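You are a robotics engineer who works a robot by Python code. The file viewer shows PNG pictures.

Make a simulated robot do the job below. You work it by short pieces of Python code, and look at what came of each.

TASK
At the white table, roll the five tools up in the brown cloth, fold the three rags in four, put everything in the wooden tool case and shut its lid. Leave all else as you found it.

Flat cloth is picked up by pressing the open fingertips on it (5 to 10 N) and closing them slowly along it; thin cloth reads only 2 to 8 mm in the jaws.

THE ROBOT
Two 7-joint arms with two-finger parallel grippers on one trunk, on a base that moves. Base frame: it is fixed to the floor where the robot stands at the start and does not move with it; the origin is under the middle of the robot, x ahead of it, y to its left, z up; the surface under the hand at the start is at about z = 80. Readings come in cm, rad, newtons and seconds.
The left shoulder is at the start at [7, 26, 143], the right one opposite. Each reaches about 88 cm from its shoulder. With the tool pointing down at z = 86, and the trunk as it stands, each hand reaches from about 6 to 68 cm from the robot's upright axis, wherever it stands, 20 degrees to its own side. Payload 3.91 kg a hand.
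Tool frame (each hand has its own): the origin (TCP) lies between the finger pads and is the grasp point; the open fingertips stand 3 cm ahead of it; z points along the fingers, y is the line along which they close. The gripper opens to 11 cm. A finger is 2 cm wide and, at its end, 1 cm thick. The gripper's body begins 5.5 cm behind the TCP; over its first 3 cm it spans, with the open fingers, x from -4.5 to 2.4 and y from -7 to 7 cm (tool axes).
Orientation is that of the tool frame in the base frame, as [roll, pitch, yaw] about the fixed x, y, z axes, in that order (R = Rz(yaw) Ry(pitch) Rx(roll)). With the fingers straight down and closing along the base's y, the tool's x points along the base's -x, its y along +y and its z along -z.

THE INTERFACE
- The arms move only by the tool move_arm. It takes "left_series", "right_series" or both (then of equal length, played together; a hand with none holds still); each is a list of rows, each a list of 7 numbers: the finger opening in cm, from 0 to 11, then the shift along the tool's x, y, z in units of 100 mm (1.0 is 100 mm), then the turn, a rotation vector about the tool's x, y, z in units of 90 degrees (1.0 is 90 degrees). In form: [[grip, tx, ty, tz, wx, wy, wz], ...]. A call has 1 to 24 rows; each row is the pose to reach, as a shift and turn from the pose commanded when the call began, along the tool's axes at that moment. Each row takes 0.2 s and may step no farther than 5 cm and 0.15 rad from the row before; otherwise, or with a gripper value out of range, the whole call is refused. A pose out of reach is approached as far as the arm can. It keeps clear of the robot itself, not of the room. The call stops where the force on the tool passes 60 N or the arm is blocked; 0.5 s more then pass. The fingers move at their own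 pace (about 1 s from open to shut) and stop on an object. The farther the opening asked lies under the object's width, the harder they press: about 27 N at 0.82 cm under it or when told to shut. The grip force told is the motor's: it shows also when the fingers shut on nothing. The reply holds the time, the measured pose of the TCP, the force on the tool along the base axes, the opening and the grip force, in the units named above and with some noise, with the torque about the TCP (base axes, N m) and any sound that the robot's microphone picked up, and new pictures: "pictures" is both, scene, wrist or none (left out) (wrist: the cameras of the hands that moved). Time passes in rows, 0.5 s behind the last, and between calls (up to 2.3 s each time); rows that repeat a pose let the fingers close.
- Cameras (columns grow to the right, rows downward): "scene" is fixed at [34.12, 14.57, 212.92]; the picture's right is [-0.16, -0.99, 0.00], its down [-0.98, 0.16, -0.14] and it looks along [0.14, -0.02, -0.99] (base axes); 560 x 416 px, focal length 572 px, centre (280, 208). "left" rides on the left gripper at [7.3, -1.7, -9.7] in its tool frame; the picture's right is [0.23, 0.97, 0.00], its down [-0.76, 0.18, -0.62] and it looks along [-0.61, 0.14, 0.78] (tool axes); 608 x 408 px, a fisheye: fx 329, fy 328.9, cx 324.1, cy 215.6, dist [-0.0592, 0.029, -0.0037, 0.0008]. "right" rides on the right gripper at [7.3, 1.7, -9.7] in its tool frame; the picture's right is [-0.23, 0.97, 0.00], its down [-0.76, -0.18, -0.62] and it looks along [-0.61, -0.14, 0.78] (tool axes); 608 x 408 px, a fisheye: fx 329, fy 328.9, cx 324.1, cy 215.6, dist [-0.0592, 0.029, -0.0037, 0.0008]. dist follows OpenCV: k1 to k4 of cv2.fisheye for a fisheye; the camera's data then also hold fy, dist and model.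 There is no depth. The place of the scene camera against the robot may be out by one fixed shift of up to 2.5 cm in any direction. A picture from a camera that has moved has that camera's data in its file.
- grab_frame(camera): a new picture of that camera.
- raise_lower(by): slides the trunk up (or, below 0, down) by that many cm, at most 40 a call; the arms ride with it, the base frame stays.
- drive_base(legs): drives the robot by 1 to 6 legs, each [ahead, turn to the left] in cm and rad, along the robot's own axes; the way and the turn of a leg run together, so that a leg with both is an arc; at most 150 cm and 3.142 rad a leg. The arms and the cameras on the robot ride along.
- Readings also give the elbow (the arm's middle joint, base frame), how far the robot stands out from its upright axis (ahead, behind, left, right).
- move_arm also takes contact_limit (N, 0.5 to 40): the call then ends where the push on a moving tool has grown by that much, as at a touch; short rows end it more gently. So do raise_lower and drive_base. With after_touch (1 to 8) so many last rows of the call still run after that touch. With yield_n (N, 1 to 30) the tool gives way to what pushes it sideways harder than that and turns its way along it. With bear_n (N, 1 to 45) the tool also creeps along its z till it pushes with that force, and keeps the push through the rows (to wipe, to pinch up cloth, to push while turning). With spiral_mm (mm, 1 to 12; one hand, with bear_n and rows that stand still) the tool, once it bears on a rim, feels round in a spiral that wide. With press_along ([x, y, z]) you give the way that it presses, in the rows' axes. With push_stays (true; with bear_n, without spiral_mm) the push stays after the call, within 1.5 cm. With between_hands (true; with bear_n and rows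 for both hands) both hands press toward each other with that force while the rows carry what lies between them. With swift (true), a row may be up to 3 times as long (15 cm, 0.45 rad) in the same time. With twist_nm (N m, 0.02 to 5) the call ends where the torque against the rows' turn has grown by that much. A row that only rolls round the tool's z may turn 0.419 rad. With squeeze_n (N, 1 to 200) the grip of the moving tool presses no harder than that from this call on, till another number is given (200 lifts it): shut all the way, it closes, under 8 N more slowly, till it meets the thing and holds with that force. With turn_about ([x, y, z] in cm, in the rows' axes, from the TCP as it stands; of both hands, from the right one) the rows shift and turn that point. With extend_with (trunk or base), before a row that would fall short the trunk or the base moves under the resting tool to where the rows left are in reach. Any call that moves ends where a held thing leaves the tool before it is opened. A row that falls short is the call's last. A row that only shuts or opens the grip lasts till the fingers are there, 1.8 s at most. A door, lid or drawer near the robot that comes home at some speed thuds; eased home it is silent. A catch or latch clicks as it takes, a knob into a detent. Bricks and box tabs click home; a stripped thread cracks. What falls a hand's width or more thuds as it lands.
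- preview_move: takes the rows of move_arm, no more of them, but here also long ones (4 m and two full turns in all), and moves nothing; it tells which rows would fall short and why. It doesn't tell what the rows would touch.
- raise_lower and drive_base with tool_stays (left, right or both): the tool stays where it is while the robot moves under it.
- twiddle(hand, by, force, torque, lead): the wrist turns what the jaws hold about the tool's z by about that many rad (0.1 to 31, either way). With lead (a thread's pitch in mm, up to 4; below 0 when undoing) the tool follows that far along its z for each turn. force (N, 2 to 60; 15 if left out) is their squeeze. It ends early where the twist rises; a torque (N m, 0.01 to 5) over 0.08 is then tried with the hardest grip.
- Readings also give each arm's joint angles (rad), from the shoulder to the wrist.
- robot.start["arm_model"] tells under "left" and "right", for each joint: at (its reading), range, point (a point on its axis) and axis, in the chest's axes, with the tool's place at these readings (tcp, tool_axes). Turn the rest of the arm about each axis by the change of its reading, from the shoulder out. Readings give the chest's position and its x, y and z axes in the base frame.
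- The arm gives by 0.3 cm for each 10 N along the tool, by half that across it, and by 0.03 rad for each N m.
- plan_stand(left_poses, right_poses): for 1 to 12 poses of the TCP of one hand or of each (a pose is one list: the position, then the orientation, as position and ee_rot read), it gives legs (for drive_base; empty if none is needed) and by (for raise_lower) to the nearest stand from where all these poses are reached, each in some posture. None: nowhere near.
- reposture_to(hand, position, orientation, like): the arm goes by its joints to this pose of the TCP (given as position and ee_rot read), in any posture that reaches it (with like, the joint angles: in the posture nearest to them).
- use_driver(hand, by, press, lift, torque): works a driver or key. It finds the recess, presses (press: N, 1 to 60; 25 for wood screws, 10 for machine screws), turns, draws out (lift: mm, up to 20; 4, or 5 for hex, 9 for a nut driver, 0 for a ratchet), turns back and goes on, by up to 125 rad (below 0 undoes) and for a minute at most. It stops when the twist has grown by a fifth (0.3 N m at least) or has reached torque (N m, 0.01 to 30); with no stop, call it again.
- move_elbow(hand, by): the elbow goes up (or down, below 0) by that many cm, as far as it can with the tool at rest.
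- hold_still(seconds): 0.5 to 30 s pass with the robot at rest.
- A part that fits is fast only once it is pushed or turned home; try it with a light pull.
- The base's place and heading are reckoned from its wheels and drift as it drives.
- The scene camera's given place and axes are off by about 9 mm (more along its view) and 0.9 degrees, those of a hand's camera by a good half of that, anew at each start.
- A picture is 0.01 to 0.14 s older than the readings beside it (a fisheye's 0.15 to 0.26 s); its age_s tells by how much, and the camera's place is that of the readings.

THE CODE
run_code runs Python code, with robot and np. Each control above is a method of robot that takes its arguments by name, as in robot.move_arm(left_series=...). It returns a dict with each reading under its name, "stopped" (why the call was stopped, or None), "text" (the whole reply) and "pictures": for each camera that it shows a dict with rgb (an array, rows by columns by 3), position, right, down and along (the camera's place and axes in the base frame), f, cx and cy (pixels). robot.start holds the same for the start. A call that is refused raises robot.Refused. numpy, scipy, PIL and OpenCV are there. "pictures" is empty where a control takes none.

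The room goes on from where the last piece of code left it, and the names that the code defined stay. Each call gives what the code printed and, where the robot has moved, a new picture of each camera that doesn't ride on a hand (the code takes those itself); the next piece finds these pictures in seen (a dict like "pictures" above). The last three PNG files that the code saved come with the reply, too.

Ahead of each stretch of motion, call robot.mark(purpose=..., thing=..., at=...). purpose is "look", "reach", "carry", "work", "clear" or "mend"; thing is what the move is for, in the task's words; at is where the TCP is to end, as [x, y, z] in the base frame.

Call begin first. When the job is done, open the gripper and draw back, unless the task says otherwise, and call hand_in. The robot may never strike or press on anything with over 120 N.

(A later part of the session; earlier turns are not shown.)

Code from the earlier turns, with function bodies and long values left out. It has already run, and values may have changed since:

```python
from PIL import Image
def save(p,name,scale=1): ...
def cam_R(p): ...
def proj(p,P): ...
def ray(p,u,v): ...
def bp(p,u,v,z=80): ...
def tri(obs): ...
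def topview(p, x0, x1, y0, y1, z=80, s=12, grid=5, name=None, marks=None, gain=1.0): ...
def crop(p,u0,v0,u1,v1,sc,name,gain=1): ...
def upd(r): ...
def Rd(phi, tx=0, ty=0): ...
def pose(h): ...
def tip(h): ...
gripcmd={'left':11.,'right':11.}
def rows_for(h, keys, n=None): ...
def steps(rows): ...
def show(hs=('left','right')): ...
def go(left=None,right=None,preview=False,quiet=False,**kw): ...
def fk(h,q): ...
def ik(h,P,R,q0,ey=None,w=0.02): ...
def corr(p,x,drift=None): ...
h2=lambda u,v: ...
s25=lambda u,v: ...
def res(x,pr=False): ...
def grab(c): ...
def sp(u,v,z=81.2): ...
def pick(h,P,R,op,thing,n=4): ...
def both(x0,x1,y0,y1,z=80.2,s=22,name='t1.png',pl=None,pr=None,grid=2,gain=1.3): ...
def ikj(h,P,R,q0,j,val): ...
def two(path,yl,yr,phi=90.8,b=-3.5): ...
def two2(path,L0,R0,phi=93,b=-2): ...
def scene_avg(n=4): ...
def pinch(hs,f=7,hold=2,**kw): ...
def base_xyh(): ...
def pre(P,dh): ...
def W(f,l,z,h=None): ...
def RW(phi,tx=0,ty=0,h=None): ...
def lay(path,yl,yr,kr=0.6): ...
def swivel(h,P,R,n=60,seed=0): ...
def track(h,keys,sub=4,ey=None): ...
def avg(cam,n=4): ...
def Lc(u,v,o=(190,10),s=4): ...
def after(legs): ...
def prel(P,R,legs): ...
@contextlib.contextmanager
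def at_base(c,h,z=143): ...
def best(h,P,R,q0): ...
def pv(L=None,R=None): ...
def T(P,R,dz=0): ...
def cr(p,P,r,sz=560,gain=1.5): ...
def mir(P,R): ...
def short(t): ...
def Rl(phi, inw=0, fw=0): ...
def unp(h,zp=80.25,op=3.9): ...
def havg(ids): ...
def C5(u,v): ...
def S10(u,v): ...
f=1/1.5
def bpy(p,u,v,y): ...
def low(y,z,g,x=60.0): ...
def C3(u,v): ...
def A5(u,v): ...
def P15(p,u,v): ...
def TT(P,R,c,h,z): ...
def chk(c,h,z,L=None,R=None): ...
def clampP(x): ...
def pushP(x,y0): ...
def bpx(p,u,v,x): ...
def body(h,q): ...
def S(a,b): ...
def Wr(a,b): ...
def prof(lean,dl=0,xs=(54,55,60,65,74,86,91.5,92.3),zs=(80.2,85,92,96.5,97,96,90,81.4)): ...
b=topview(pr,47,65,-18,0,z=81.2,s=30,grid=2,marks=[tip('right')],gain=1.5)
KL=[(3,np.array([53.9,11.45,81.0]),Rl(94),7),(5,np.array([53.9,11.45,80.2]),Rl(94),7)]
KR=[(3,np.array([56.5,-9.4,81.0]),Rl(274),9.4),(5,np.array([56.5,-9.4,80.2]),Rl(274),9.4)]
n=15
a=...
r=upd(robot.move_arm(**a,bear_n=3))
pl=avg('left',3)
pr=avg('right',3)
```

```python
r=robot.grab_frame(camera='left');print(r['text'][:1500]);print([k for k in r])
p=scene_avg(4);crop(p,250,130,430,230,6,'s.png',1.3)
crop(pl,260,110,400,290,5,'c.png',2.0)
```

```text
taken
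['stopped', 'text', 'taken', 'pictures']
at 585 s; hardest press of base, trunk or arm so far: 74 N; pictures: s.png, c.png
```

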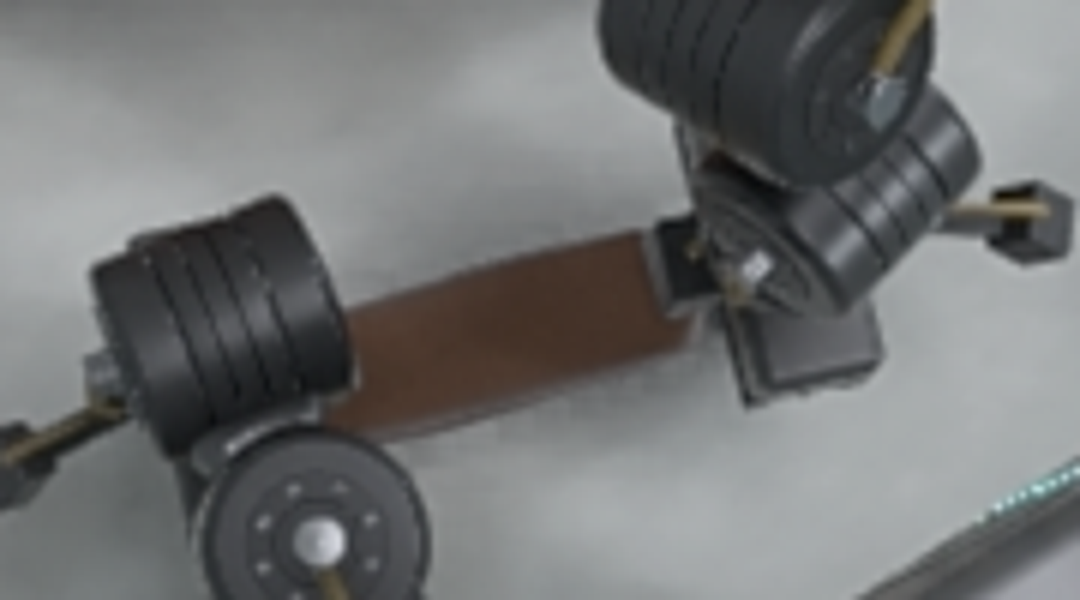

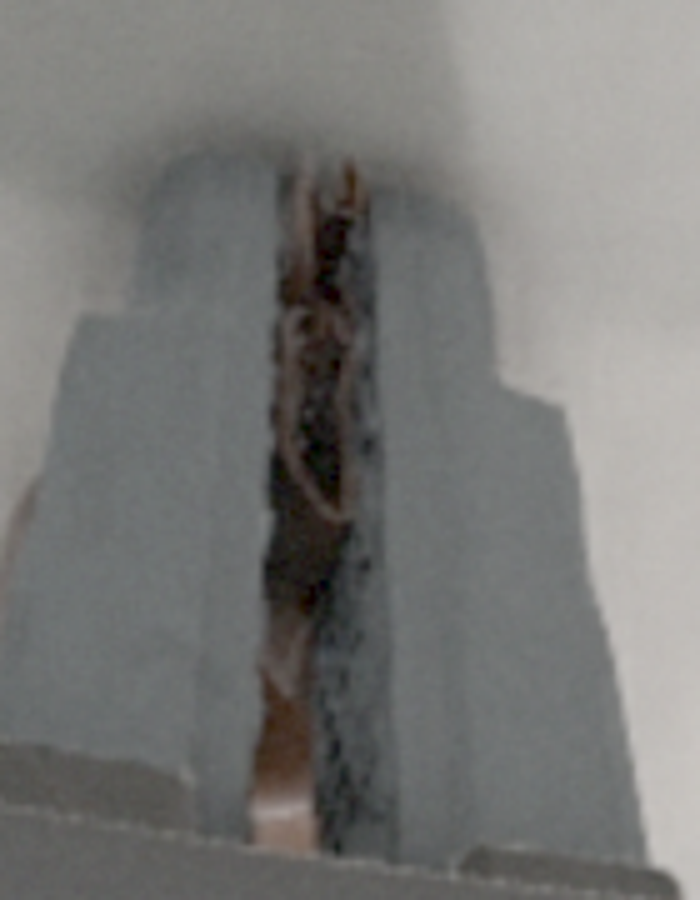

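```python
robot.mark(purpose="carry",thing="tool roll (brown cloth)",at=[91.2,-4.4,84.2])
tl=tip('left');tr=tip('right')
KL=[(2,np.array([53.9,11.4,80.05]),Rl(94),0),(4,np.array([54.0,11.45,80.8]),Rl(94,0,0.5),0),(8,np.array([54.4,11.7,83.2]),Rl(94,-0.5,2.5),0)]
KR=[(2,np.array([55.9,-9.4,80.05]),Rl(274),0),(4,np.array([56.0,-9.35,80.8]),Rl(274,0,0.5),0),(8,np.array([56.3,-9.1,83.2]),Rl(274,-0.5,1.5),0)]
go(left=KL,right=KR,squeeze_n=200)
pl=avg('left',3);pr=avg('right',3)
save(pl,'l.png',1.5);save(pr,'r.png',1.5)
p=scene_avg(4);crop(p,250,130,430,230,6,'s.png',1.3)
```

```text
t 587.3 8 rows; stopped: None ["left joints allow a turn about the tool's z of: [1.745, -5.061]", "right joints allow a turn about the tool's z of: [0.698, -5.411]", 'hardest press of base, trunk or arm so far: 74 N', 'stops so far: 1'] wall 40s
left tip [54.43 11.74 83.12] F [-0.1, -1.7, -0.8] open 0.61 grip 8.7 q [-0.18  0.15 -0.45  1.98  0.24 -1.72 -1.69] elb [22.8, 11.5, 102.6]
right tip [56.31 -9.11 83.14] F [-0.2, 0.7, -0.2] open 0.42 grip 27.3 q [ 1.07 -0.11 -2.15  1.8  -1.2  -0.62  2.29] elb [75.5, -19.5, 120.6]
at 587 s; hardest press of base, trunk or arm so far: 74 N; pictures: scene, l.png, r.png, s.png
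```

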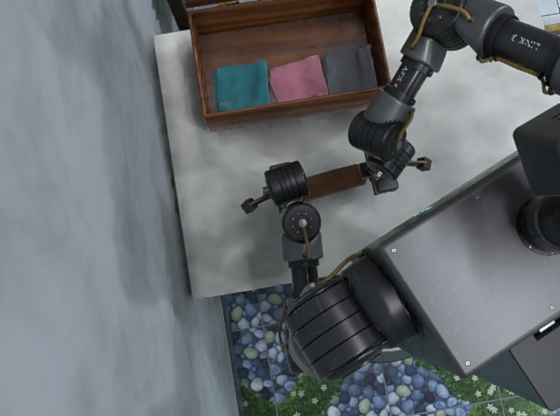

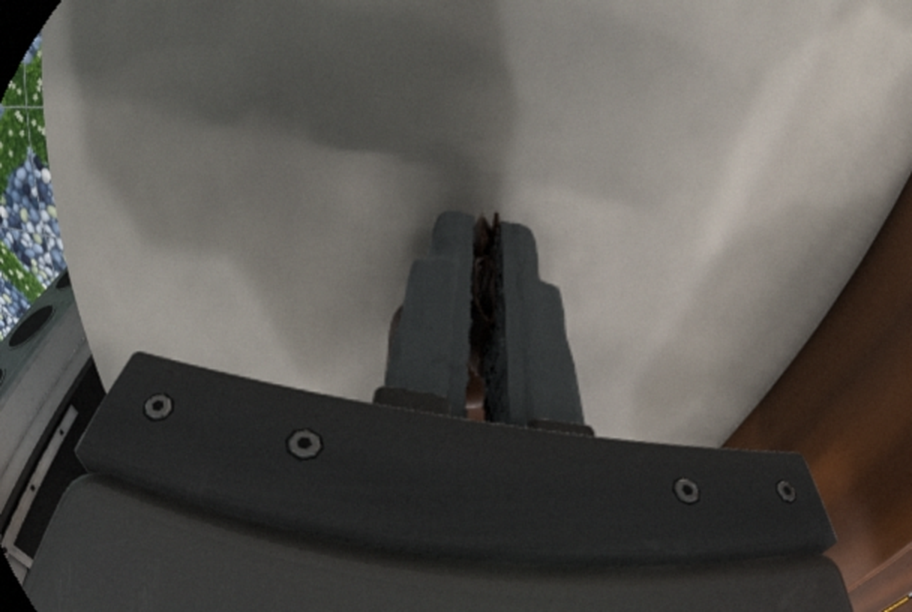

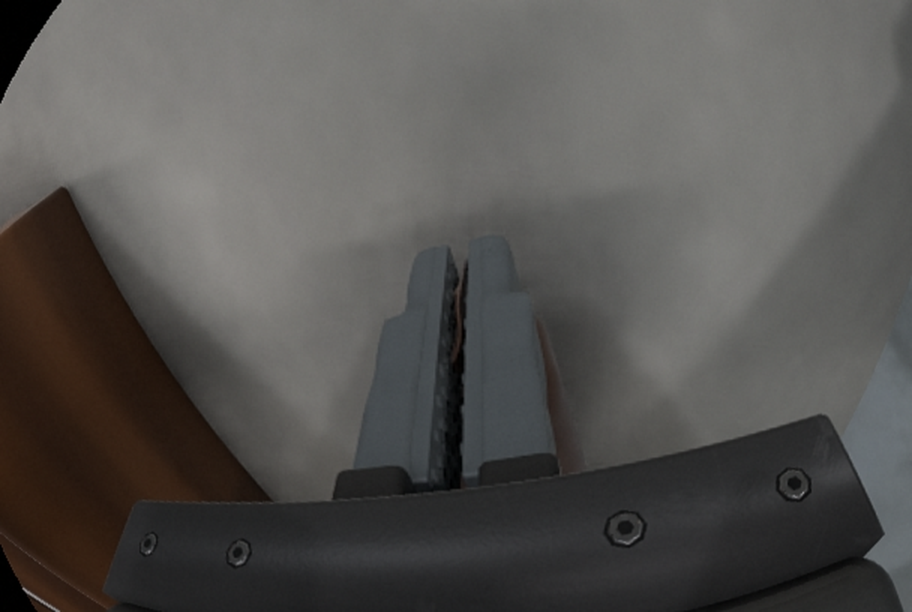

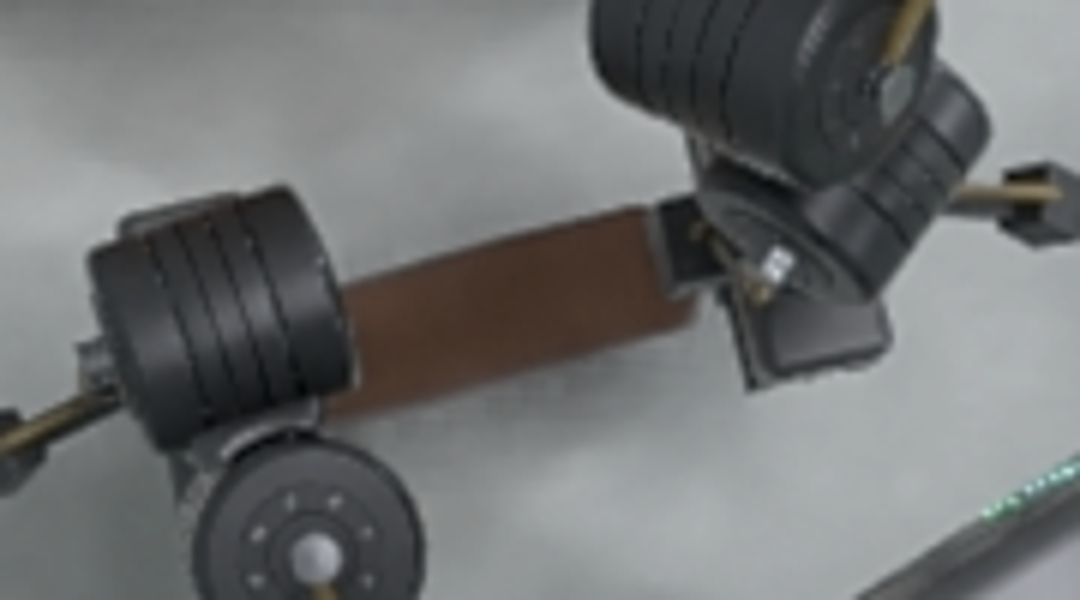

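```python
def two(keys,g=0,D=20.65):
    KL=[];KR=[]
    for k in keys:
        n,c,hd,inw,fw,dl=k[:6];gg=k[6] if len(k)>6 else g
        e=np.array([np.cos(np.radians(hd)),np.sin(np.radians(hd)),0])*D/2;c=np.array(c,float)
        KL.append((n,c+e,Rl(min(hd,94),inw,fw+dl),gg));KR.append((n,c-e,Rl(180+min(hd,94),inw,fw-dl),gg))
    return KL,KR
keys=[(1,(55.5,1.35,83.6),95,-0.7,2.3,0.6),(4,(57.5,2.2,88.5),94.2,-2,6,1.5),(7,(61,3.2,93.5),93,-3.5,11,2),(10,(66,4.3,97),92,-5,15,2),(14,(75,5.3,97.5),90.7,-7,18,1),(19,(86,5.7,96),90,-8,22,0),(23,(91,5.7,90.5),90,-8,22,0),(24,(91.2,5.7,90),90,-8,22,0)]
KL,KR=two(keys)
r=go(left=KL,right=KR,preview=True)
track('left',KL);track('right',KR)
```

```text
24 rows [(np.float64(2.41), np.float64(0.035)), (np.float64(2.32), np.float64(0.031))] every row is in reach
[54.6 11.6 83.6] q [-0.19  0.15 -0.46  2.    0.25 -1.72 -1.68] e 0.00 elb [ 22.7  11.7 102.6]
[56.7 12.5 88.5] q [-0.13  0.18 -0.48  2.12  0.23 -1.8  -1.62] e 0.00 elb [ 24.   13.5 102.6]
[60.5 13.5 93.5] q [-0.04  0.18 -0.49  2.2   0.2  -1.87 -1.6 ] e 0.00 elb [ 27.3  14.9 102.5]
[65.6 14.6 97. ] q [ 0.09  0.15 -0.48  2.16  0.19 -1.9  -1.6 ] e 0.00 elb [ 32.4  15.6 102.9]
[74.9 15.6 97.5] q [ 0.28  0.06 -0.49  1.9   0.17 -1.81 -1.62] e 0.00 elb [ 40.   15.5 104.5]
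[86. 16. 96.] q [ 0.48 -0.06 -0.46  1.48  0.15 -1.56 -1.64] e 0.00 elb [ 47.9  14.  107.9]
[91.  16.  90.5] q [ 0.58 -0.14 -0.42  1.09  0.12 -1.3  -1.63] e 0.00 elb [ 51.8  12.5 110.5]
[91.2 16.  90. ] q [ 0.59 -0.14 -0.42  1.06  0.12 -1.27 -1.63] e 0.00 elb [ 52.   12.5 110.6]
[56.4 -8.9 83.6] q [ 1.08 -0.12 -2.14  1.8  -1.23 -0.6   2.31] e 0.00 elb [ 75.4 -19.  120.9]
[58.3 -8.1 88.5] q [ 1.19 -0.17 -2.09  1.9  -1.36 -0.52  2.48] e 0.00 elb [ 76.2 -16.7 124.8]
[61.5 -7.1 93.5] q [ 1.31 -0.2  -2.03  1.96 -1.47 -0.41  2.6 ] e 0.00 elb [ 76.9 -14.9 129.5]
[66.4 -6.  97. ] q [ 1.45 -0.19 -2.02  1.94 -1.47 -0.32  2.57] e 0.00 elb [ 78.1 -14.8 134.2]
[75.1 -5.  97.5] q [ 1.5  -0.11 -2.04  1.75 -1.43 -0.29  2.33] e 0.00 elb [ 80.2 -17.2 136. ]
[86.  -4.6 96. ] q [ 1.5  -0.06 -2.12  1.45 -1.3  -0.31  2.01] e 0.00 elb [ 81.4 -19.1 135.8]
[91.  -4.6 90.5] q [ 1.4  -0.07 -2.21  1.16 -1.13 -0.28  1.77] e 0.00 elb [ 80.7 -19.1 131.9]
[91.2 -4.6 90. ] q [ 1.39 -0.07 -2.22  1.14 -1.12 -0.27  1.75] e 0.00 elb [ 80.5 -19.  131.5]
at 587 s; hardest press of base, trunk or arm so far: 74 N; pictures: scene
```

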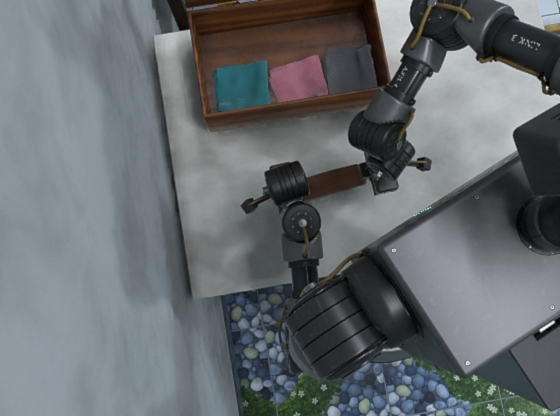

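```python
keys=[(1,(55.5,1.35,83.6),95,-0.7,2.3,0.6),(5,(57.5,2.2,88.5),94.2,-2,6,1.5),(9,(61,3.2,93.5),93,-3,11,2),(12,(65,4.1,96.7),92.2,-4,14.5,2),(13,(65.6,4.2,97),92,-4,15,2)]
KL,KR=two(keys)
go(left=KL,right=KR)
pl=avg('left',3);pr=avg('right',3)
save(pl,'l.png',1.5);save(pr,'r.png',1.5)
p=scene_avg(4);crop(p,220,70,430,210,5,'s.png',1.3)
```

```text
t 590.5 13 rows; stopped: None ["left joints allow a turn about the tool's z of: [1.396, -0.698]", "right joints allow a turn about the tool's z of: [0.349, -5.585]", 'hardest press of base, trunk or arm so far: 74 N', 'stops so far: 1'] wall 74s
left tip [65.17 14.55 97.1 ] F [-0.8, -0.8, -1.0] open 0.51 grip 26.4 q [ 0.08  0.14 -0.46  2.18  0.2  -1.91 -1.63] elb [32.0, 15.1, 102.7]
right tip [66.03 -6.09 97.01] F [-0.2, 0.0, -0.2] open 0.42 grip 27.1 q [ 1.55 -0.25 -2.13  1.98 -1.3  -0.29  2.61] elb [77.3, -13.2, 137.5]
at 591 s; hardest press of base, trunk or arm so far: 74 N; pictures: scene, l.png, r.png, s.png
```

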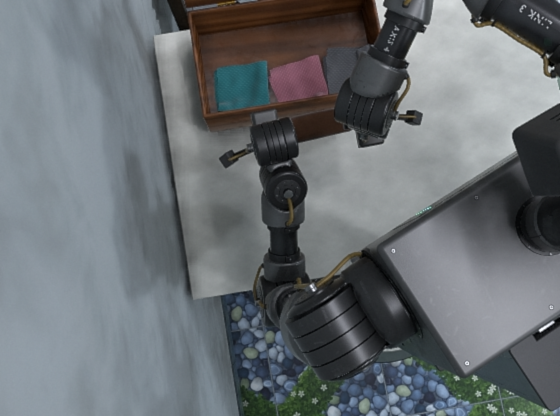

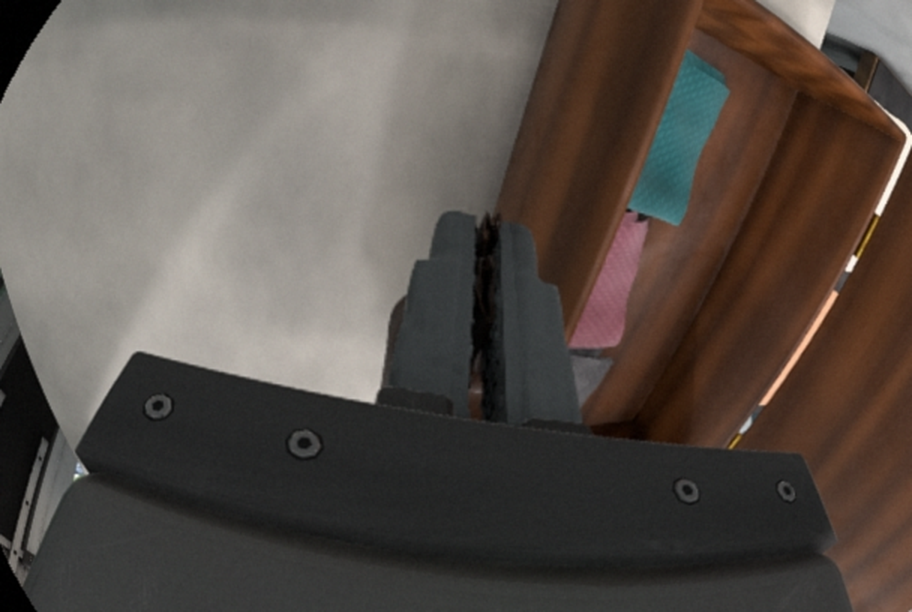

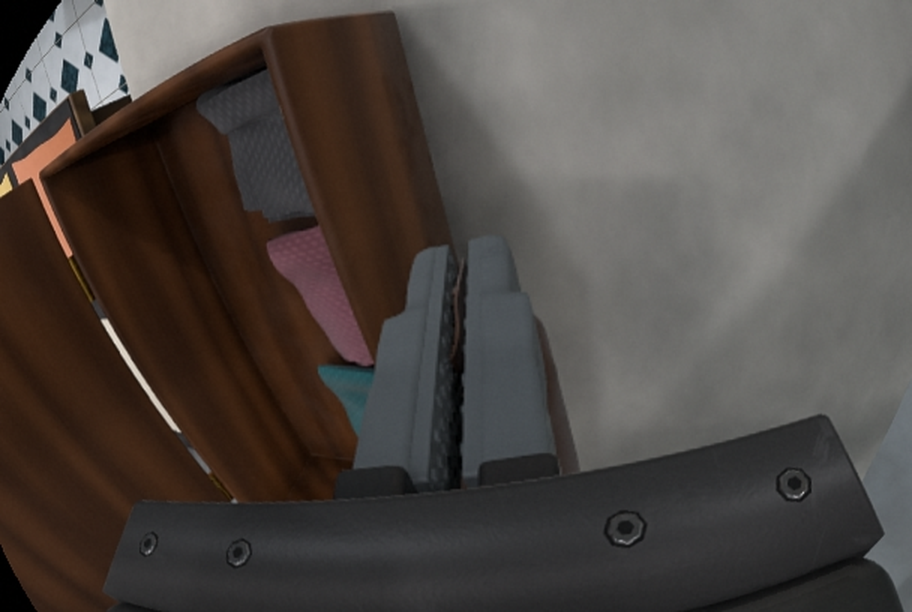

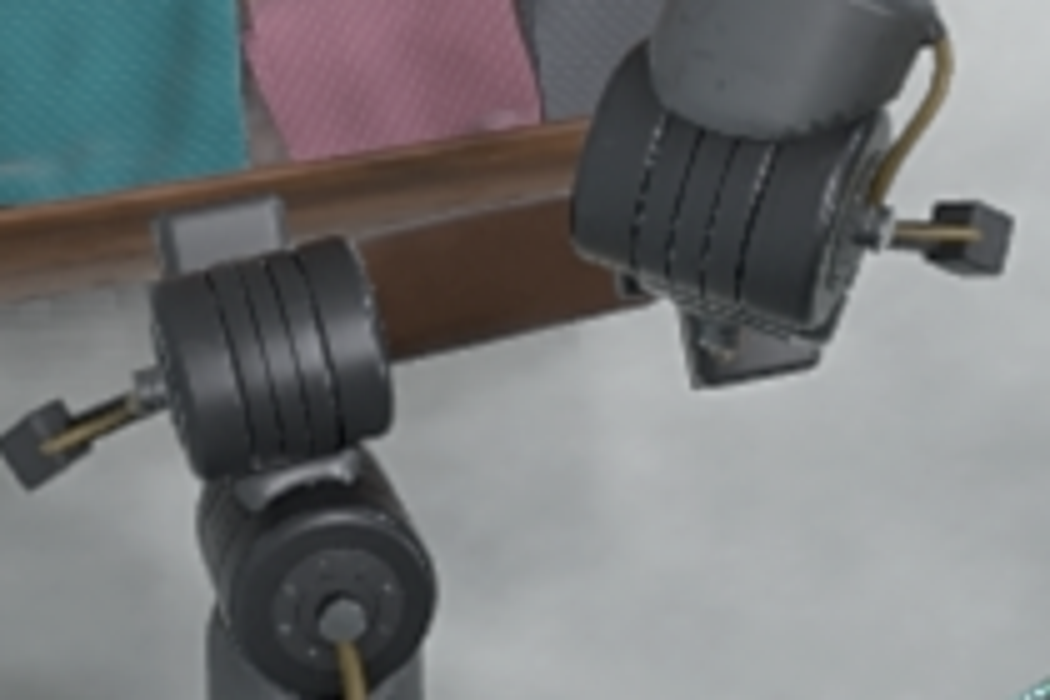

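```python
keys=[(1,(66.8,4.35,97.1),91.8,-4.2,15.3,2),(5,(75,5.3,97.3),90.7,-5.5,18,1),(11,(86,5.7,95.5),90,-6.5,22,0),(16,(91,5.7,90),90,-6.5,22,0),(19,(92,5.7,86.5),90,-6.5,22,0),(20,(92.1,5.7,86),90,-6.5,22,0)]
KL,KR=two(keys)
r=go(left=KL,right=KR,preview=True)
if 'every row' in r['text']:
    go(left=KL,right=KR)
    pl=avg('left',3);pr=avg('right',3)
    save(pl,'l.png',1.5);save(pr,'r.png',1.5)
    p=scene_avg(4);crop(p,170,0,410,140,4.5,'s.png',1.3)
```

```text
20 rows [(np.float64(2.27), np.float64(0.012)), (np.float64(2.18), np.float64(0.021))] every row is in reach
t 595.0 20 rows; stopped: None ["left joints allow a turn about the tool's z of: [3.84, -0.349]", "right joints allow a turn about the tool's z of: [4.538, -4.887]", 'hardest press of base, trunk or arm so far: 74 N', 'stops so far: 1'] wall 120s
left tip [92.21 15.87 86.08] F [0.0, 0.4, -0.5] open 0.51 grip 26.8 q [ 0.62 -0.19 -0.35  0.86  0.13 -1.11 -1.69] elb [53.4, 11.4, 111.7]
right tip [92.09 -4.65 86.03] F [-0.4, -0.9, 0.1] open 0.42 grip 27.2 q [ 1.27 -0.05 -2.14  1.   -1.06 -0.35  1.6 ] elb [79.8, -20.1, 127.5]
at 595 s; hardest press of base, trunk or arm so far: 74 N; pictures: scene, l.png, r.png, s.png
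```

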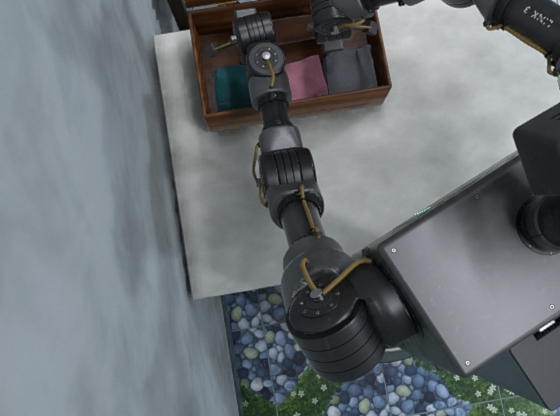

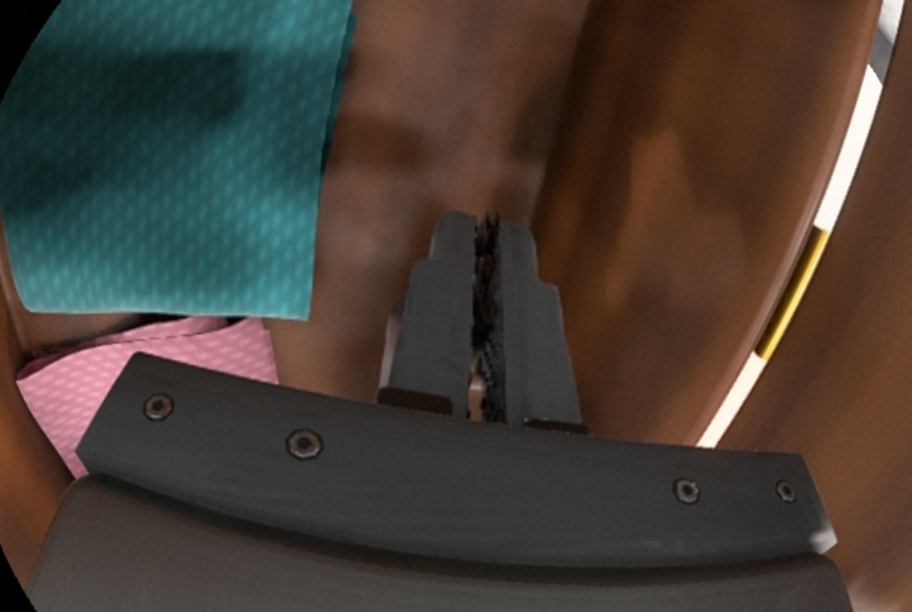

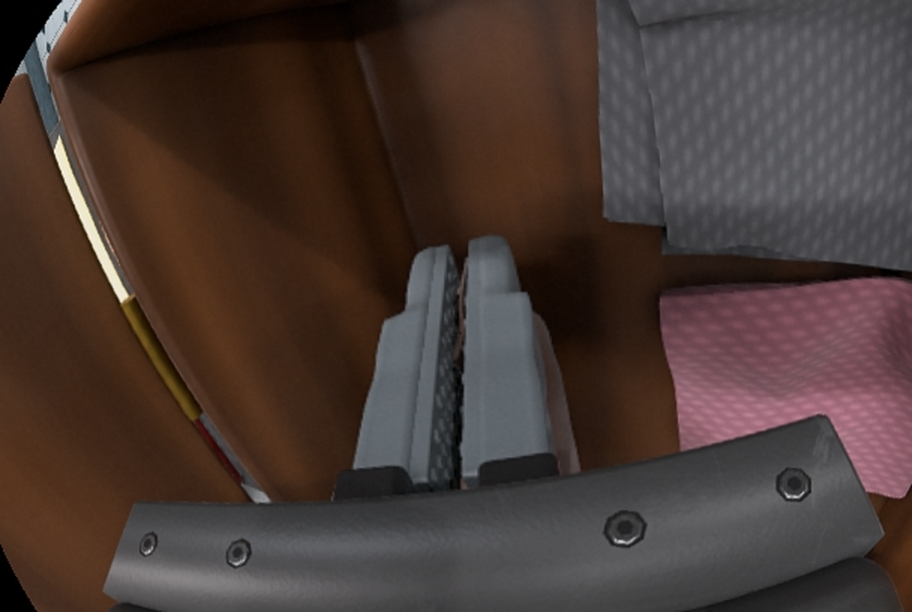

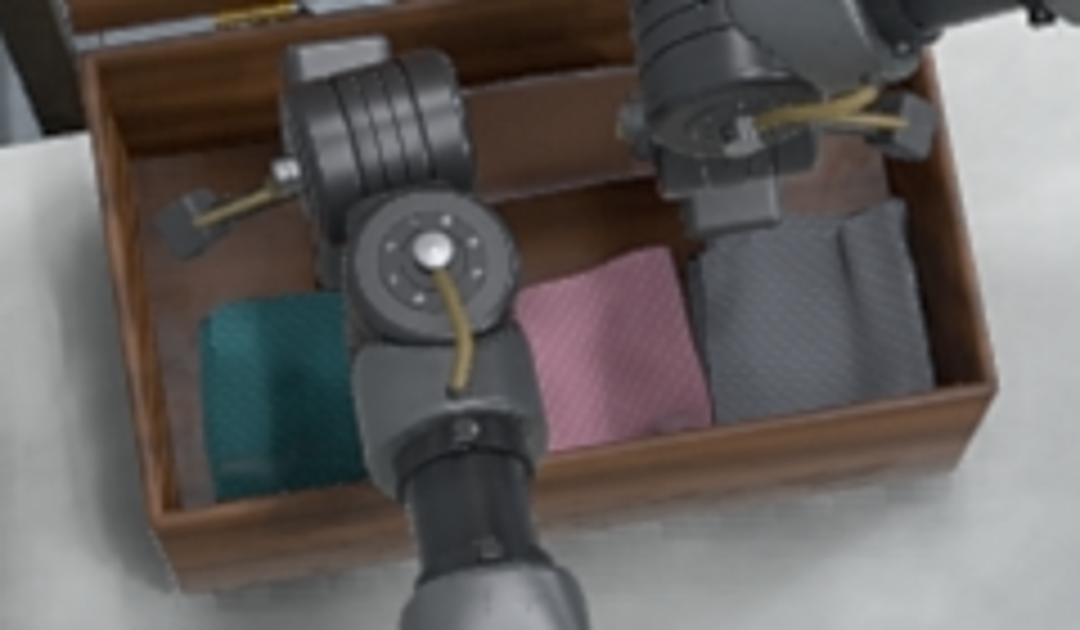

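```python
print(pl['position'],pr['position'])
print('L floor/wall',[np.round(bp(pl,a*f,b*f,81),1) for a,b in [(588,5),(548,170),(532,225)]])
print('R floor/wall',[np.round(bp(pr,a*f,b*f,81),1) for a,b in [(358,45),(385,140),(418,245)]])
print('L rim inner',[np.round(bp(pl,a*f,b*f,91.8),1) for a,b in [(850,60),(790,230),(690,430)]])
print('R rim inner',[np.round(bp(pr,a*f,b*f,91.8),1) for a,b in [(62,75),(150,290),(262,470)]])
print('grey far edge',[np.round(bp(pr,a*f,b*f,81.5),1) for a,b in [(598,10),(605,218)]])
print('roll edges scene',[np.round(bp(p,170+a/4.5,b/4.5,87.7),1) for a,b in [(550,78),(560,192)]])
```

```text
[85.74 21.5  97.96] [ 85.67 -10.48  96.85]
L floor/wall [array([97. , 24.5, 81. ]), array([97.2, 17.1, 81. ]), array([97.2, 14.5, 81. ])]
R floor/wall [array([ 97.1, -12. ,  81. ]), array([97.1, -8. , 81. ]), array([97. , -3.3, 81. ])]
L rim inner [array([98. , 24.7, 91.8]), array([98. , 19.7, 91.8]), array([98.2, 12.4, 91.8])]
R rim inner [array([ 98.5, -14.1,  91.8]), array([98.2, -7.7, 91.8]), array([98. , -0.9, 91.8])]
grey far edge [array([ 88. , -11.2,  81.5]), array([89. , -4.2, 81.5])]
roll edges scene [array([94.9,  3.4, 87.7]), array([88.8,  3.8, 87.7])]
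at 595 s; hardest press of base, trunk or arm so far: 74 N; pictures: none, as the robot has not moved
```

```python
keys=[(3,(92.8,5.7,83.8),90,-6.5,22,0),(6,(93.0,5.7,82.2),90,-6.5,21,0),(8,(93.0,5.7,81.75),90,-6.5,21,0)]
KL,KR=two(keys)
r=go(left=KL,right=KR,preview=True)
if 'every row' in r['text']:
    go(left=KL,right=KR,contact_limit=5)
    pl=avg('left',3);pr=avg('right',3)
    save(pl,'l.png',1.5);save(pr,'r.png',1.5)
    p=scene_avg(4);crop(p,170,0,410,140,4.5,'s.png',1.3)
```

```text
8 rows [(np.float64(0.89), np.float64(0.008)), (np.float64(0.88), np.float64(0.008))] every row is in reach
t 597.6 8 rows; stopped: None ["left joints allow a turn about the tool's z of: [2.269, -0.524]", "right joints allow a turn about the tool's z of: [4.189, -4.712]", 'hardest press of base, trunk or arm so far: 74 N', 'stops so far: 1'] wall 61s
left tip [92.97 15.95 81.78] F [0.0, -0.4, 0.3] open 0.51 grip 27.3 q [ 0.75 -0.23 -0.31  0.46  0.08 -0.86 -1.64] elb [56.9, 11.5, 115.3]
right tip [92.97 -4.64 81.74] F [0.1, -0.6, 0.9] open 0.42 grip 27.3 q [ 1.16 -0.1  -2.14  0.74 -0.97 -0.31  1.42] elb [77.4, -19.2, 123.7]
at 598 s; hardest press of base, trunk or arm so far: 74 N; pictures: scene, l.png, r.png, s.png
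```

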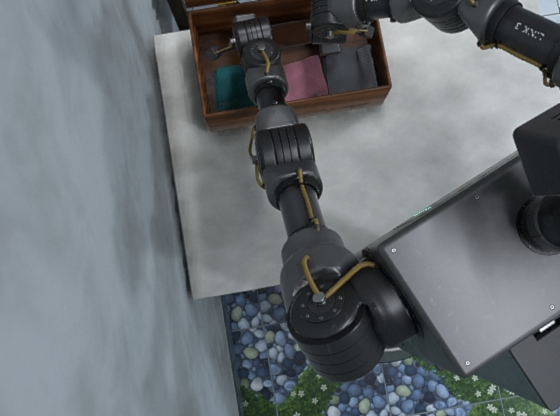

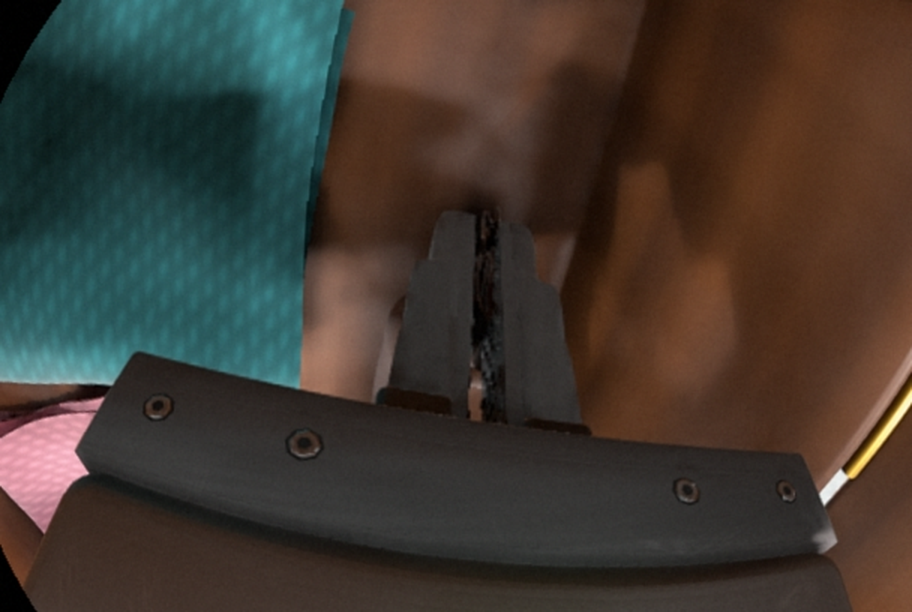

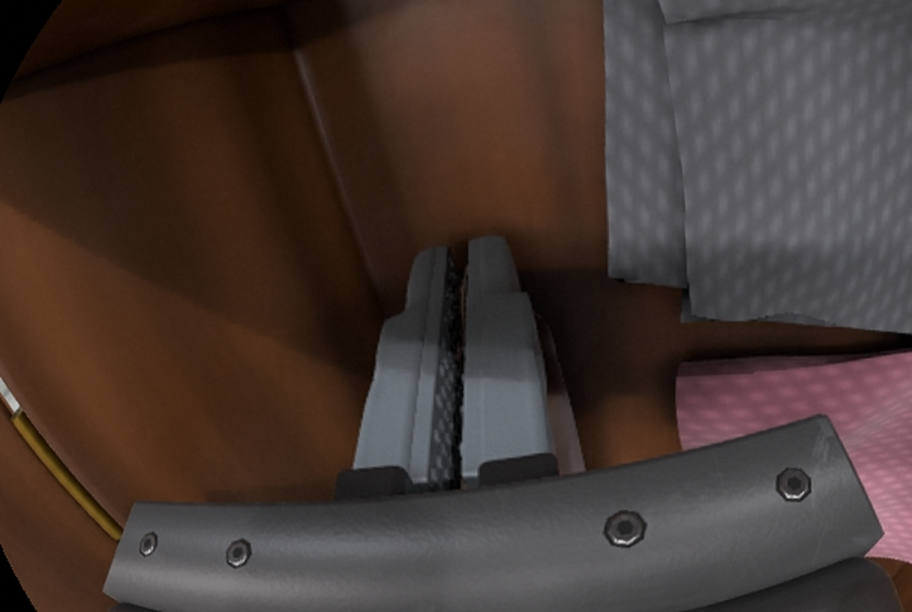

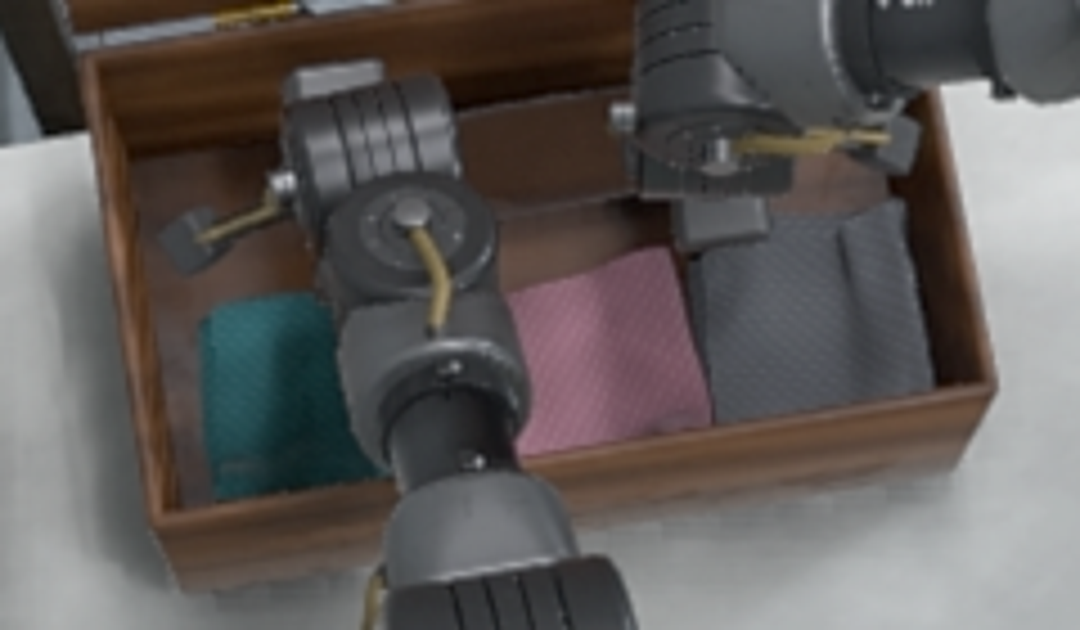

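```python
robot.mark(purpose="clear",thing="tool roll (brown cloth)",at=[88.5,-4.8,92.8])
keys=[(2,(93.0,5.7,81.85),90,-6.5,21,0,1.4),(4,(92.95,5.7,82.05),90,-6.5,21,0,2.3),(6,(92.9,5.7,82.25),90,-6.5,21,0,3.2),(7,(92.85,5.7,82.35),90,-6.5,21,0,3.2),(11,(91.6,5.7,85.8),90,-6.5,21,0,3.2),(14,(89.7,5.7,90),90,-6.5,21,0,3.2)]
KL,KR=two(keys)
KL=[(k[0],k[1]+[0,0.12*max(0,k[0]-6),0],k[2],k[3]) for k in KL];KR=[(k[0],k[1]-[0,0.12*max(0,k[0]-6),0],k[2],k[3]) for k in KR]
r=go(left=KL,right=KR,preview=True)
if 'every row' in r['text']:
    go(left=KL,right=KR)
    pl=avg('left',3);pr=avg('right',3)
    save(pl,'l.png',1.5);save(pr,'r.png',1.5)
    p=scene_avg(4);crop(p,170,0,410,140,4.5,'s.png',1.3)
```

```text
14 rows [(np.float64(1.83), np.float64(0.004)), (np.float64(1.83), np.float64(0.002))] every row is in reach
t 601.1 14 rows; stopped: None ["left joints allow a turn about the tool's z of: [4.014, -0.524]", "right joints allow a turn about the tool's z of: [1.571, -4.887]", 'hardest press of base, trunk or arm so far: 74 N', 'stops so far: 1'] wall 55s
left tip [89.64 16.99 90.01] F [0.0, -0.4, -0.4] open 3.22 grip 0.1 q [ 0.55 -0.13 -0.36  1.14  0.1  -1.32 -1.67] elb [50.8, 12.6, 109.7]
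right tip [89.76 -5.6  90.03] F [-0.1, 0.1, 0.5] open 3.22 grip 0.0 q [ 1.32  0.03 -2.    1.22 -1.23 -0.45  1.69] elb [81.6, -22.3, 129.31]
at 601 s; hardest press of base, trunk or arm so far: 74 N; pictures: scene, l.png, r.png, s.png
```

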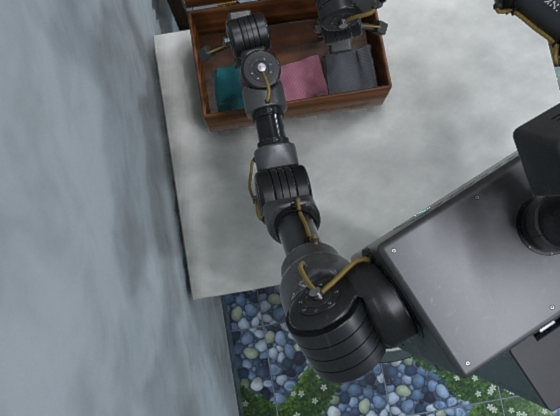

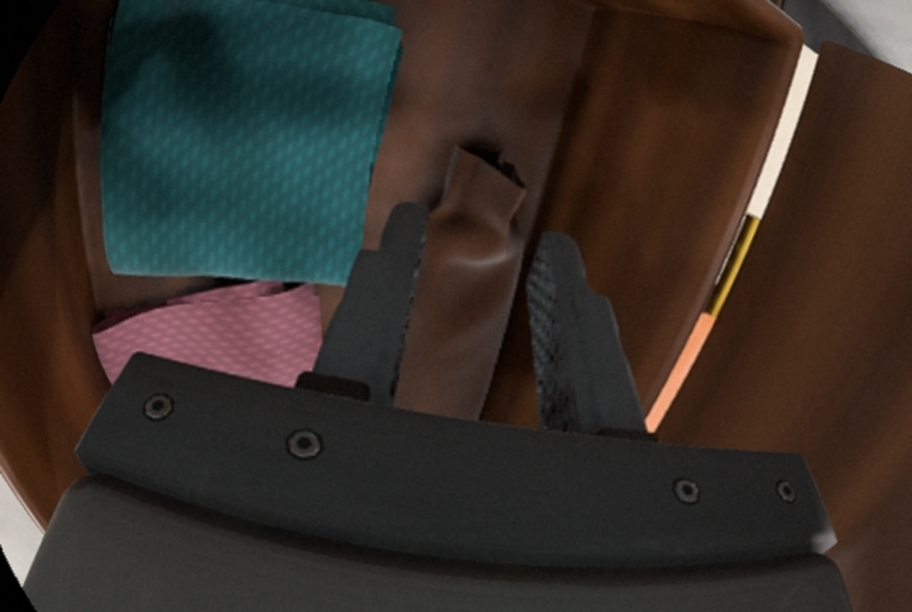

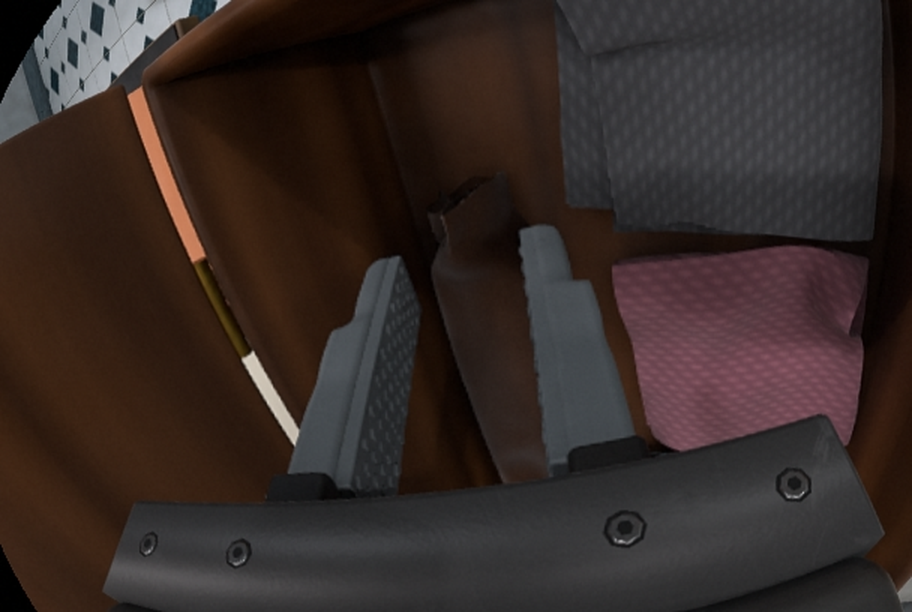

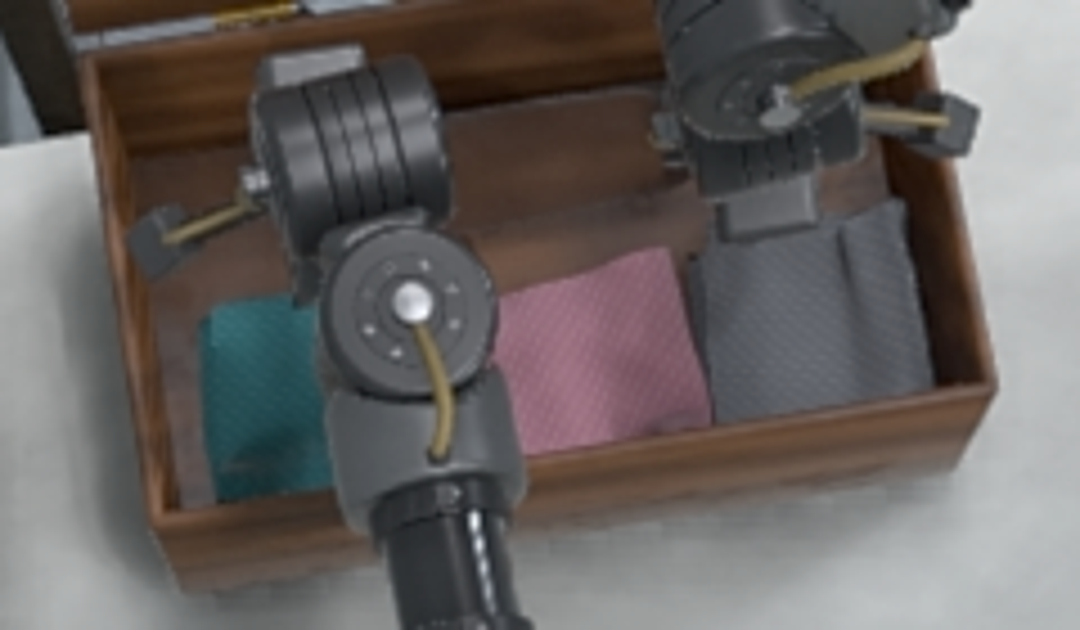

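```python
Hx,Hz=98.0,92.4
def lidpose(phi,fw,y=6.0,r=23.0,d=1.5):
    a=np.radians(phi);Rm=Rl(90,0,fw)
    return np.array([Hx-r*np.cos(a),y,Hz+r*np.sin(a)])+d*Rm[:,2],Rm
KL=[(4,np.array([88,16,99.]),Rl(90,-5,23),4),(10,np.array([92,11,114.]),Rl(90,-2,27),5.5),(14,np.array([98,8,120.5]),Rl(90,0,28),6),(16,np.array([101,8,120.5]),Rl(90,0,28),6)]
KR=[(4,np.array([86,-8,98.]),Rl(270,-4,15),3.2),(10,np.array([77,-24,100.]),Rl(275,0,6),4),(16,np.array([70,-36,98.]),Rl(280,0,0),4)]
r=go(left=KL,right=KR,preview=True)
arc=[lidpose(100,28,8),lidpose(85,28,8),lidpose(60,32,8),lidpose(30,42,8),lidpose(12,50,8),(np.array([73,8,93.5]),Rl(90,0,50)),(np.array([66,8,97]),Rl(90,0,40))]
print(pv([(k[1],k[2]) for k in KL]+arc,[(k[1],k[2]) for k in KR]+[(KR[-1][1],KR[-1][2])]*(len(arc)+1)))
track('left',KL+[(0,a,b,4) for a,b in arc]);track('right',KR)
```

```text
16 rows [(np.float64(2.89), np.float64(0.016)), (np.float64(3.65), np.float64(0.036))] left hand would fall short: row 15, 16 (row 15: the arm would meet the robot's body; short by 1.6 cm and 0.0 rad; another posture of the arm reaches the last pose; with extend_with the robot looks for a place from which the rows are in reach)
left hand would fall short: row 11 (row 11: the arm can't take that pose from this posture; short by 0.6 cm and 0.017 rad; another posture of the arm reaches the last pose; with extend_with the robot looks for a place from which the rows are in reach)
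[88. 16. 99.] q [ 0.53 -0.12 -0.35  1.46  0.11 -1.59 -1.69] e 0.00 elb [ 50.   12.8 109.2]
[ 92.  11. 114.] q [ 0.75 -0.23 -0.36  1.53  0.13 -1.83 -1.65] e 0.00 elb [ 57.   11.1 115.3]
[ 98.    8.  120.5] q [ 0.97 -0.35 -0.3   1.26  0.14 -1.78 -1.65] e 0.00 elb [ 61.9   8.9 122.5]
[101.    8.  120.5] q [ 1.05 -0.38 -0.25  1.07  0.13 -1.67 -1.65] e 0.00 elb [ 63.3   8.5 125.3]
[102.7   8.  113.7] q [ 1.01 -0.38 -0.24  0.92  0.12 -1.48 -1.66] e 0.00 elb [ 62.7   8.2 124. ]
[ 96.7   8.  114. ] q [ 0.83 -0.32 -0.34  1.31  0.14 -1.69 -1.65] e 0.00 elb [ 59.3   8.9 118.2]
[ 87.3   8.  111. ] q [ 0.55 -0.19 -0.45  1.78  0.14 -1.8  -1.6 ] e 0.00 elb [ 51.6  10.1 110.1]
[ 79.1   8.  102.8] q [ 0.19 -0.01 -0.54  2.04  0.14 -1.47 -1.56] e 0.00 elb [ 37.8  11.5 103.4]
[76.7  8.  96.2] q [-0.01  0.08 -0.54  1.98  0.13 -1.07 -1.55] e 0.00 elb [ 30.   11.5 102.2]
[73.   8.  93.5] q [-0.11  0.13 -0.55  2.    0.14 -0.97 -1.55] e 0.00 elb [ 25.8  11.7 102.3]
[66.  8. 97.] q [ 0.33  0.56 -1.3   2.27  0.57 -1.36 -1.14] e 0.00 elb [ 32.   30.2 108.6]
[86. -8. 98.] q [ 1.45  0.17 -1.88  1.61 -1.39 -0.36  1.88] e 0.00 elb [ 84.8 -26.9 134.7]
[ 77. -24. 100.] q [ 1.46  0.6  -1.9   2.29 -1.38 -0.41  2.  ] e 0.00 elb [ 86.4 -42.8 135.5]
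[ 70. -36.  98.] q [ 1.34  0.94 -1.97  2.51 -1.32 -0.55  1.76] e 0.00 elb [ 82.2 -55.4 133.2]
at 601 s; hardest press of base, trunk or arm so far: 74 N; pictures: scene
```

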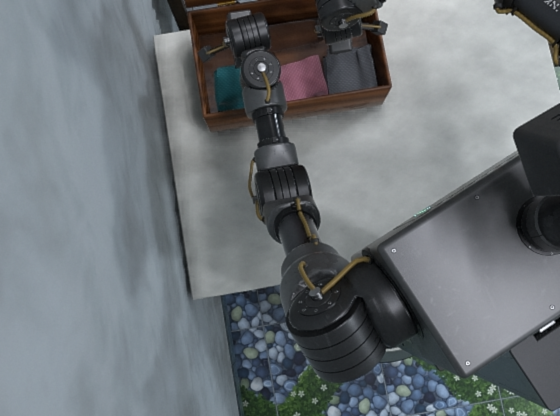

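```python
yl=14.0
KL=[(4,np.array([88,16.5,99.]),Rl(90,-5,23),4),(10,np.array([92,15,114.]),Rl(90,-2,27),5.5),(14,np.array([98,yl,120.5]),Rl(90,0,28),6),(16,np.array([100.5,yl,120.5]),Rl(90,0,28),6)]
r=go(left=KL,right=KR,preview=True)
arc=[(np.array([103.2,yl,118.3]),Rl(90,0,28)),lidpose(100,28,yl),lidpose(85,28,yl),lidpose(60,32,yl),lidpose(30,42,yl),lidpose(12,50,yl),(np.array([73,yl,93.5]),Rl(90,0,50)),(np.array([69,yl,96]),Rl(90,0,42)),(np.array([64,yl+2,99]),Rl(90,0,30))]
print(pv([(k[1],k[2]) for k in KL]+arc,[(k[1],k[2]) for k in KR]+[(KR[-1][1],KR[-1][2])]*(len(arc)+1)))
track('left',KL+[(0,a,b,4) for a,b in arc])
```

```text
16 rows [(np.float64(2.76), np.float64(0.016)), (np.float64(3.65), np.float64(0.036))] every row is in reach
every row is in reach
[88.  16.5 99. ] q [ 0.53 -0.12 -0.34  1.46  0.1  -1.59 -1.69] e 0.00 elb [ 50.1  12.9 109.2]
[ 92.  15. 114.] q [ 0.76 -0.21 -0.27  1.52  0.11 -1.83 -1.72] e 0.00 elb [ 56.9  12.2 115.3]
[ 98.   14.  120.5] q [ 0.98 -0.3  -0.18  1.25  0.11 -1.77 -1.74] e 0.00 elb [ 62.   11.3 122.7]
[100.5  14.  120.5] q [ 1.05 -0.31 -0.15  1.09  0.11 -1.69 -1.74] e 0.00 elb [ 63.1  11.2 125. ]
[103.2  14.  118.3] q [ 1.11 -0.33 -0.12  0.89  0.1  -1.54 -1.74] e 0.00 elb [ 63.9  11.  127. ]
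[102.7  14.  113.7] q [ 1.03 -0.32 -0.14  0.9   0.1  -1.47 -1.75] e 0.00 elb [ 62.7  10.9 124.2]
[ 96.7  14.  114. ] q [ 0.85 -0.27 -0.21  1.3   0.11 -1.69 -1.75] e 0.00 elb [ 59.4  11.  118.3]
[ 87.3  14.  111. ] q [ 0.55 -0.2  -0.25  1.77  0.1  -1.79 -1.76] e 0.00 elb [ 51.7  10.5 110.2]
[ 79.1  14.  102.8] q [ 0.13 -0.24 -0.13  2.03  0.05 -1.48 -1.95] e 0.00 elb [ 39.1   3.7 104.2]
[76.7 14.  96.2] q [-0.05 -0.4   0.21  1.96 -0.46 -1.11 -1.87] e 0.00 elb [ 35.2  -3.1 104.9]
[73.  14.  93.5] q [-0.14 -0.39  0.27  1.98 -0.59 -1.03 -1.81] e 0.00 elb [ 32.   -3.7 104.6]
[69. 14. 96.] q [-0.08 -0.4   0.4   2.14 -1.08 -1.3  -1.4 ] e 0.00 elb [ 33.7  -3.2 104.7]
[64. 16. 99.] q [ 0.94  0.68 -1.37  2.32 -1.47 -0.97  1.03] e 0.00 elb [ 43.4  39.2 122.1]
at 601 s; hardest press of base, trunk or arm so far: 74 N; pictures: scene
```

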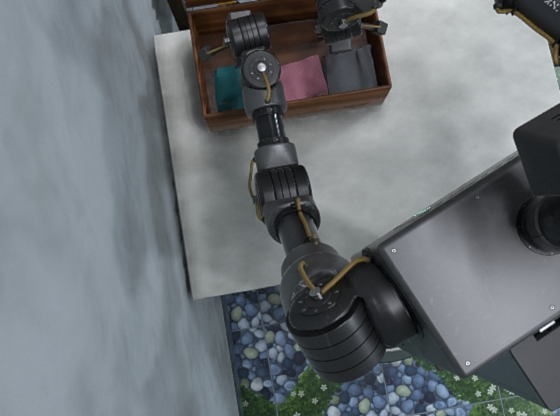

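```python
robot.mark(purpose="reach",thing="lid of the wooden tool case",at=[99.1,14,123.1])
go(left=KL,right=KR)
pl=avg('left',3);pr=avg('right',3)
save(pl,'l.png',1.5);save(pr,'r.png',1.5)
p=scene_avg(4);crop(p,170,0,410,140,4.5,'s.png',1.5)
```

```text
t 604.7 16 rows; stopped: None ["left joints allow a turn about the tool's z of: [4.014, -1.92]", "right joints allow a turn about the tool's z of: [1.222, -4.712]", 'hardest press of base, trunk or arm so far: 74 N', 'stops so far: 1'] wall 3s
left tip [100.65  13.8  120.43] F [0.0, -0.7, -0.6] open 6.02 grip 0.2 q [ 1.06 -0.32 -0.16  1.08  0.16 -1.68 -1.78] elb [63.1, 11.1, 125.1]
right tip [ 69.96 -36.06  97.97] F [-0.3, -0.1, 0.1] open 4.02 grip 0.1 q [ 1.5   0.88 -2.22  2.5  -1.14 -0.58  1.74] elb [83.6, -53.4, 136.3]
at 605 s; hardest press of base, trunk or arm so far: 74 N; pictures: scene, l.png, r.png, s.png
```

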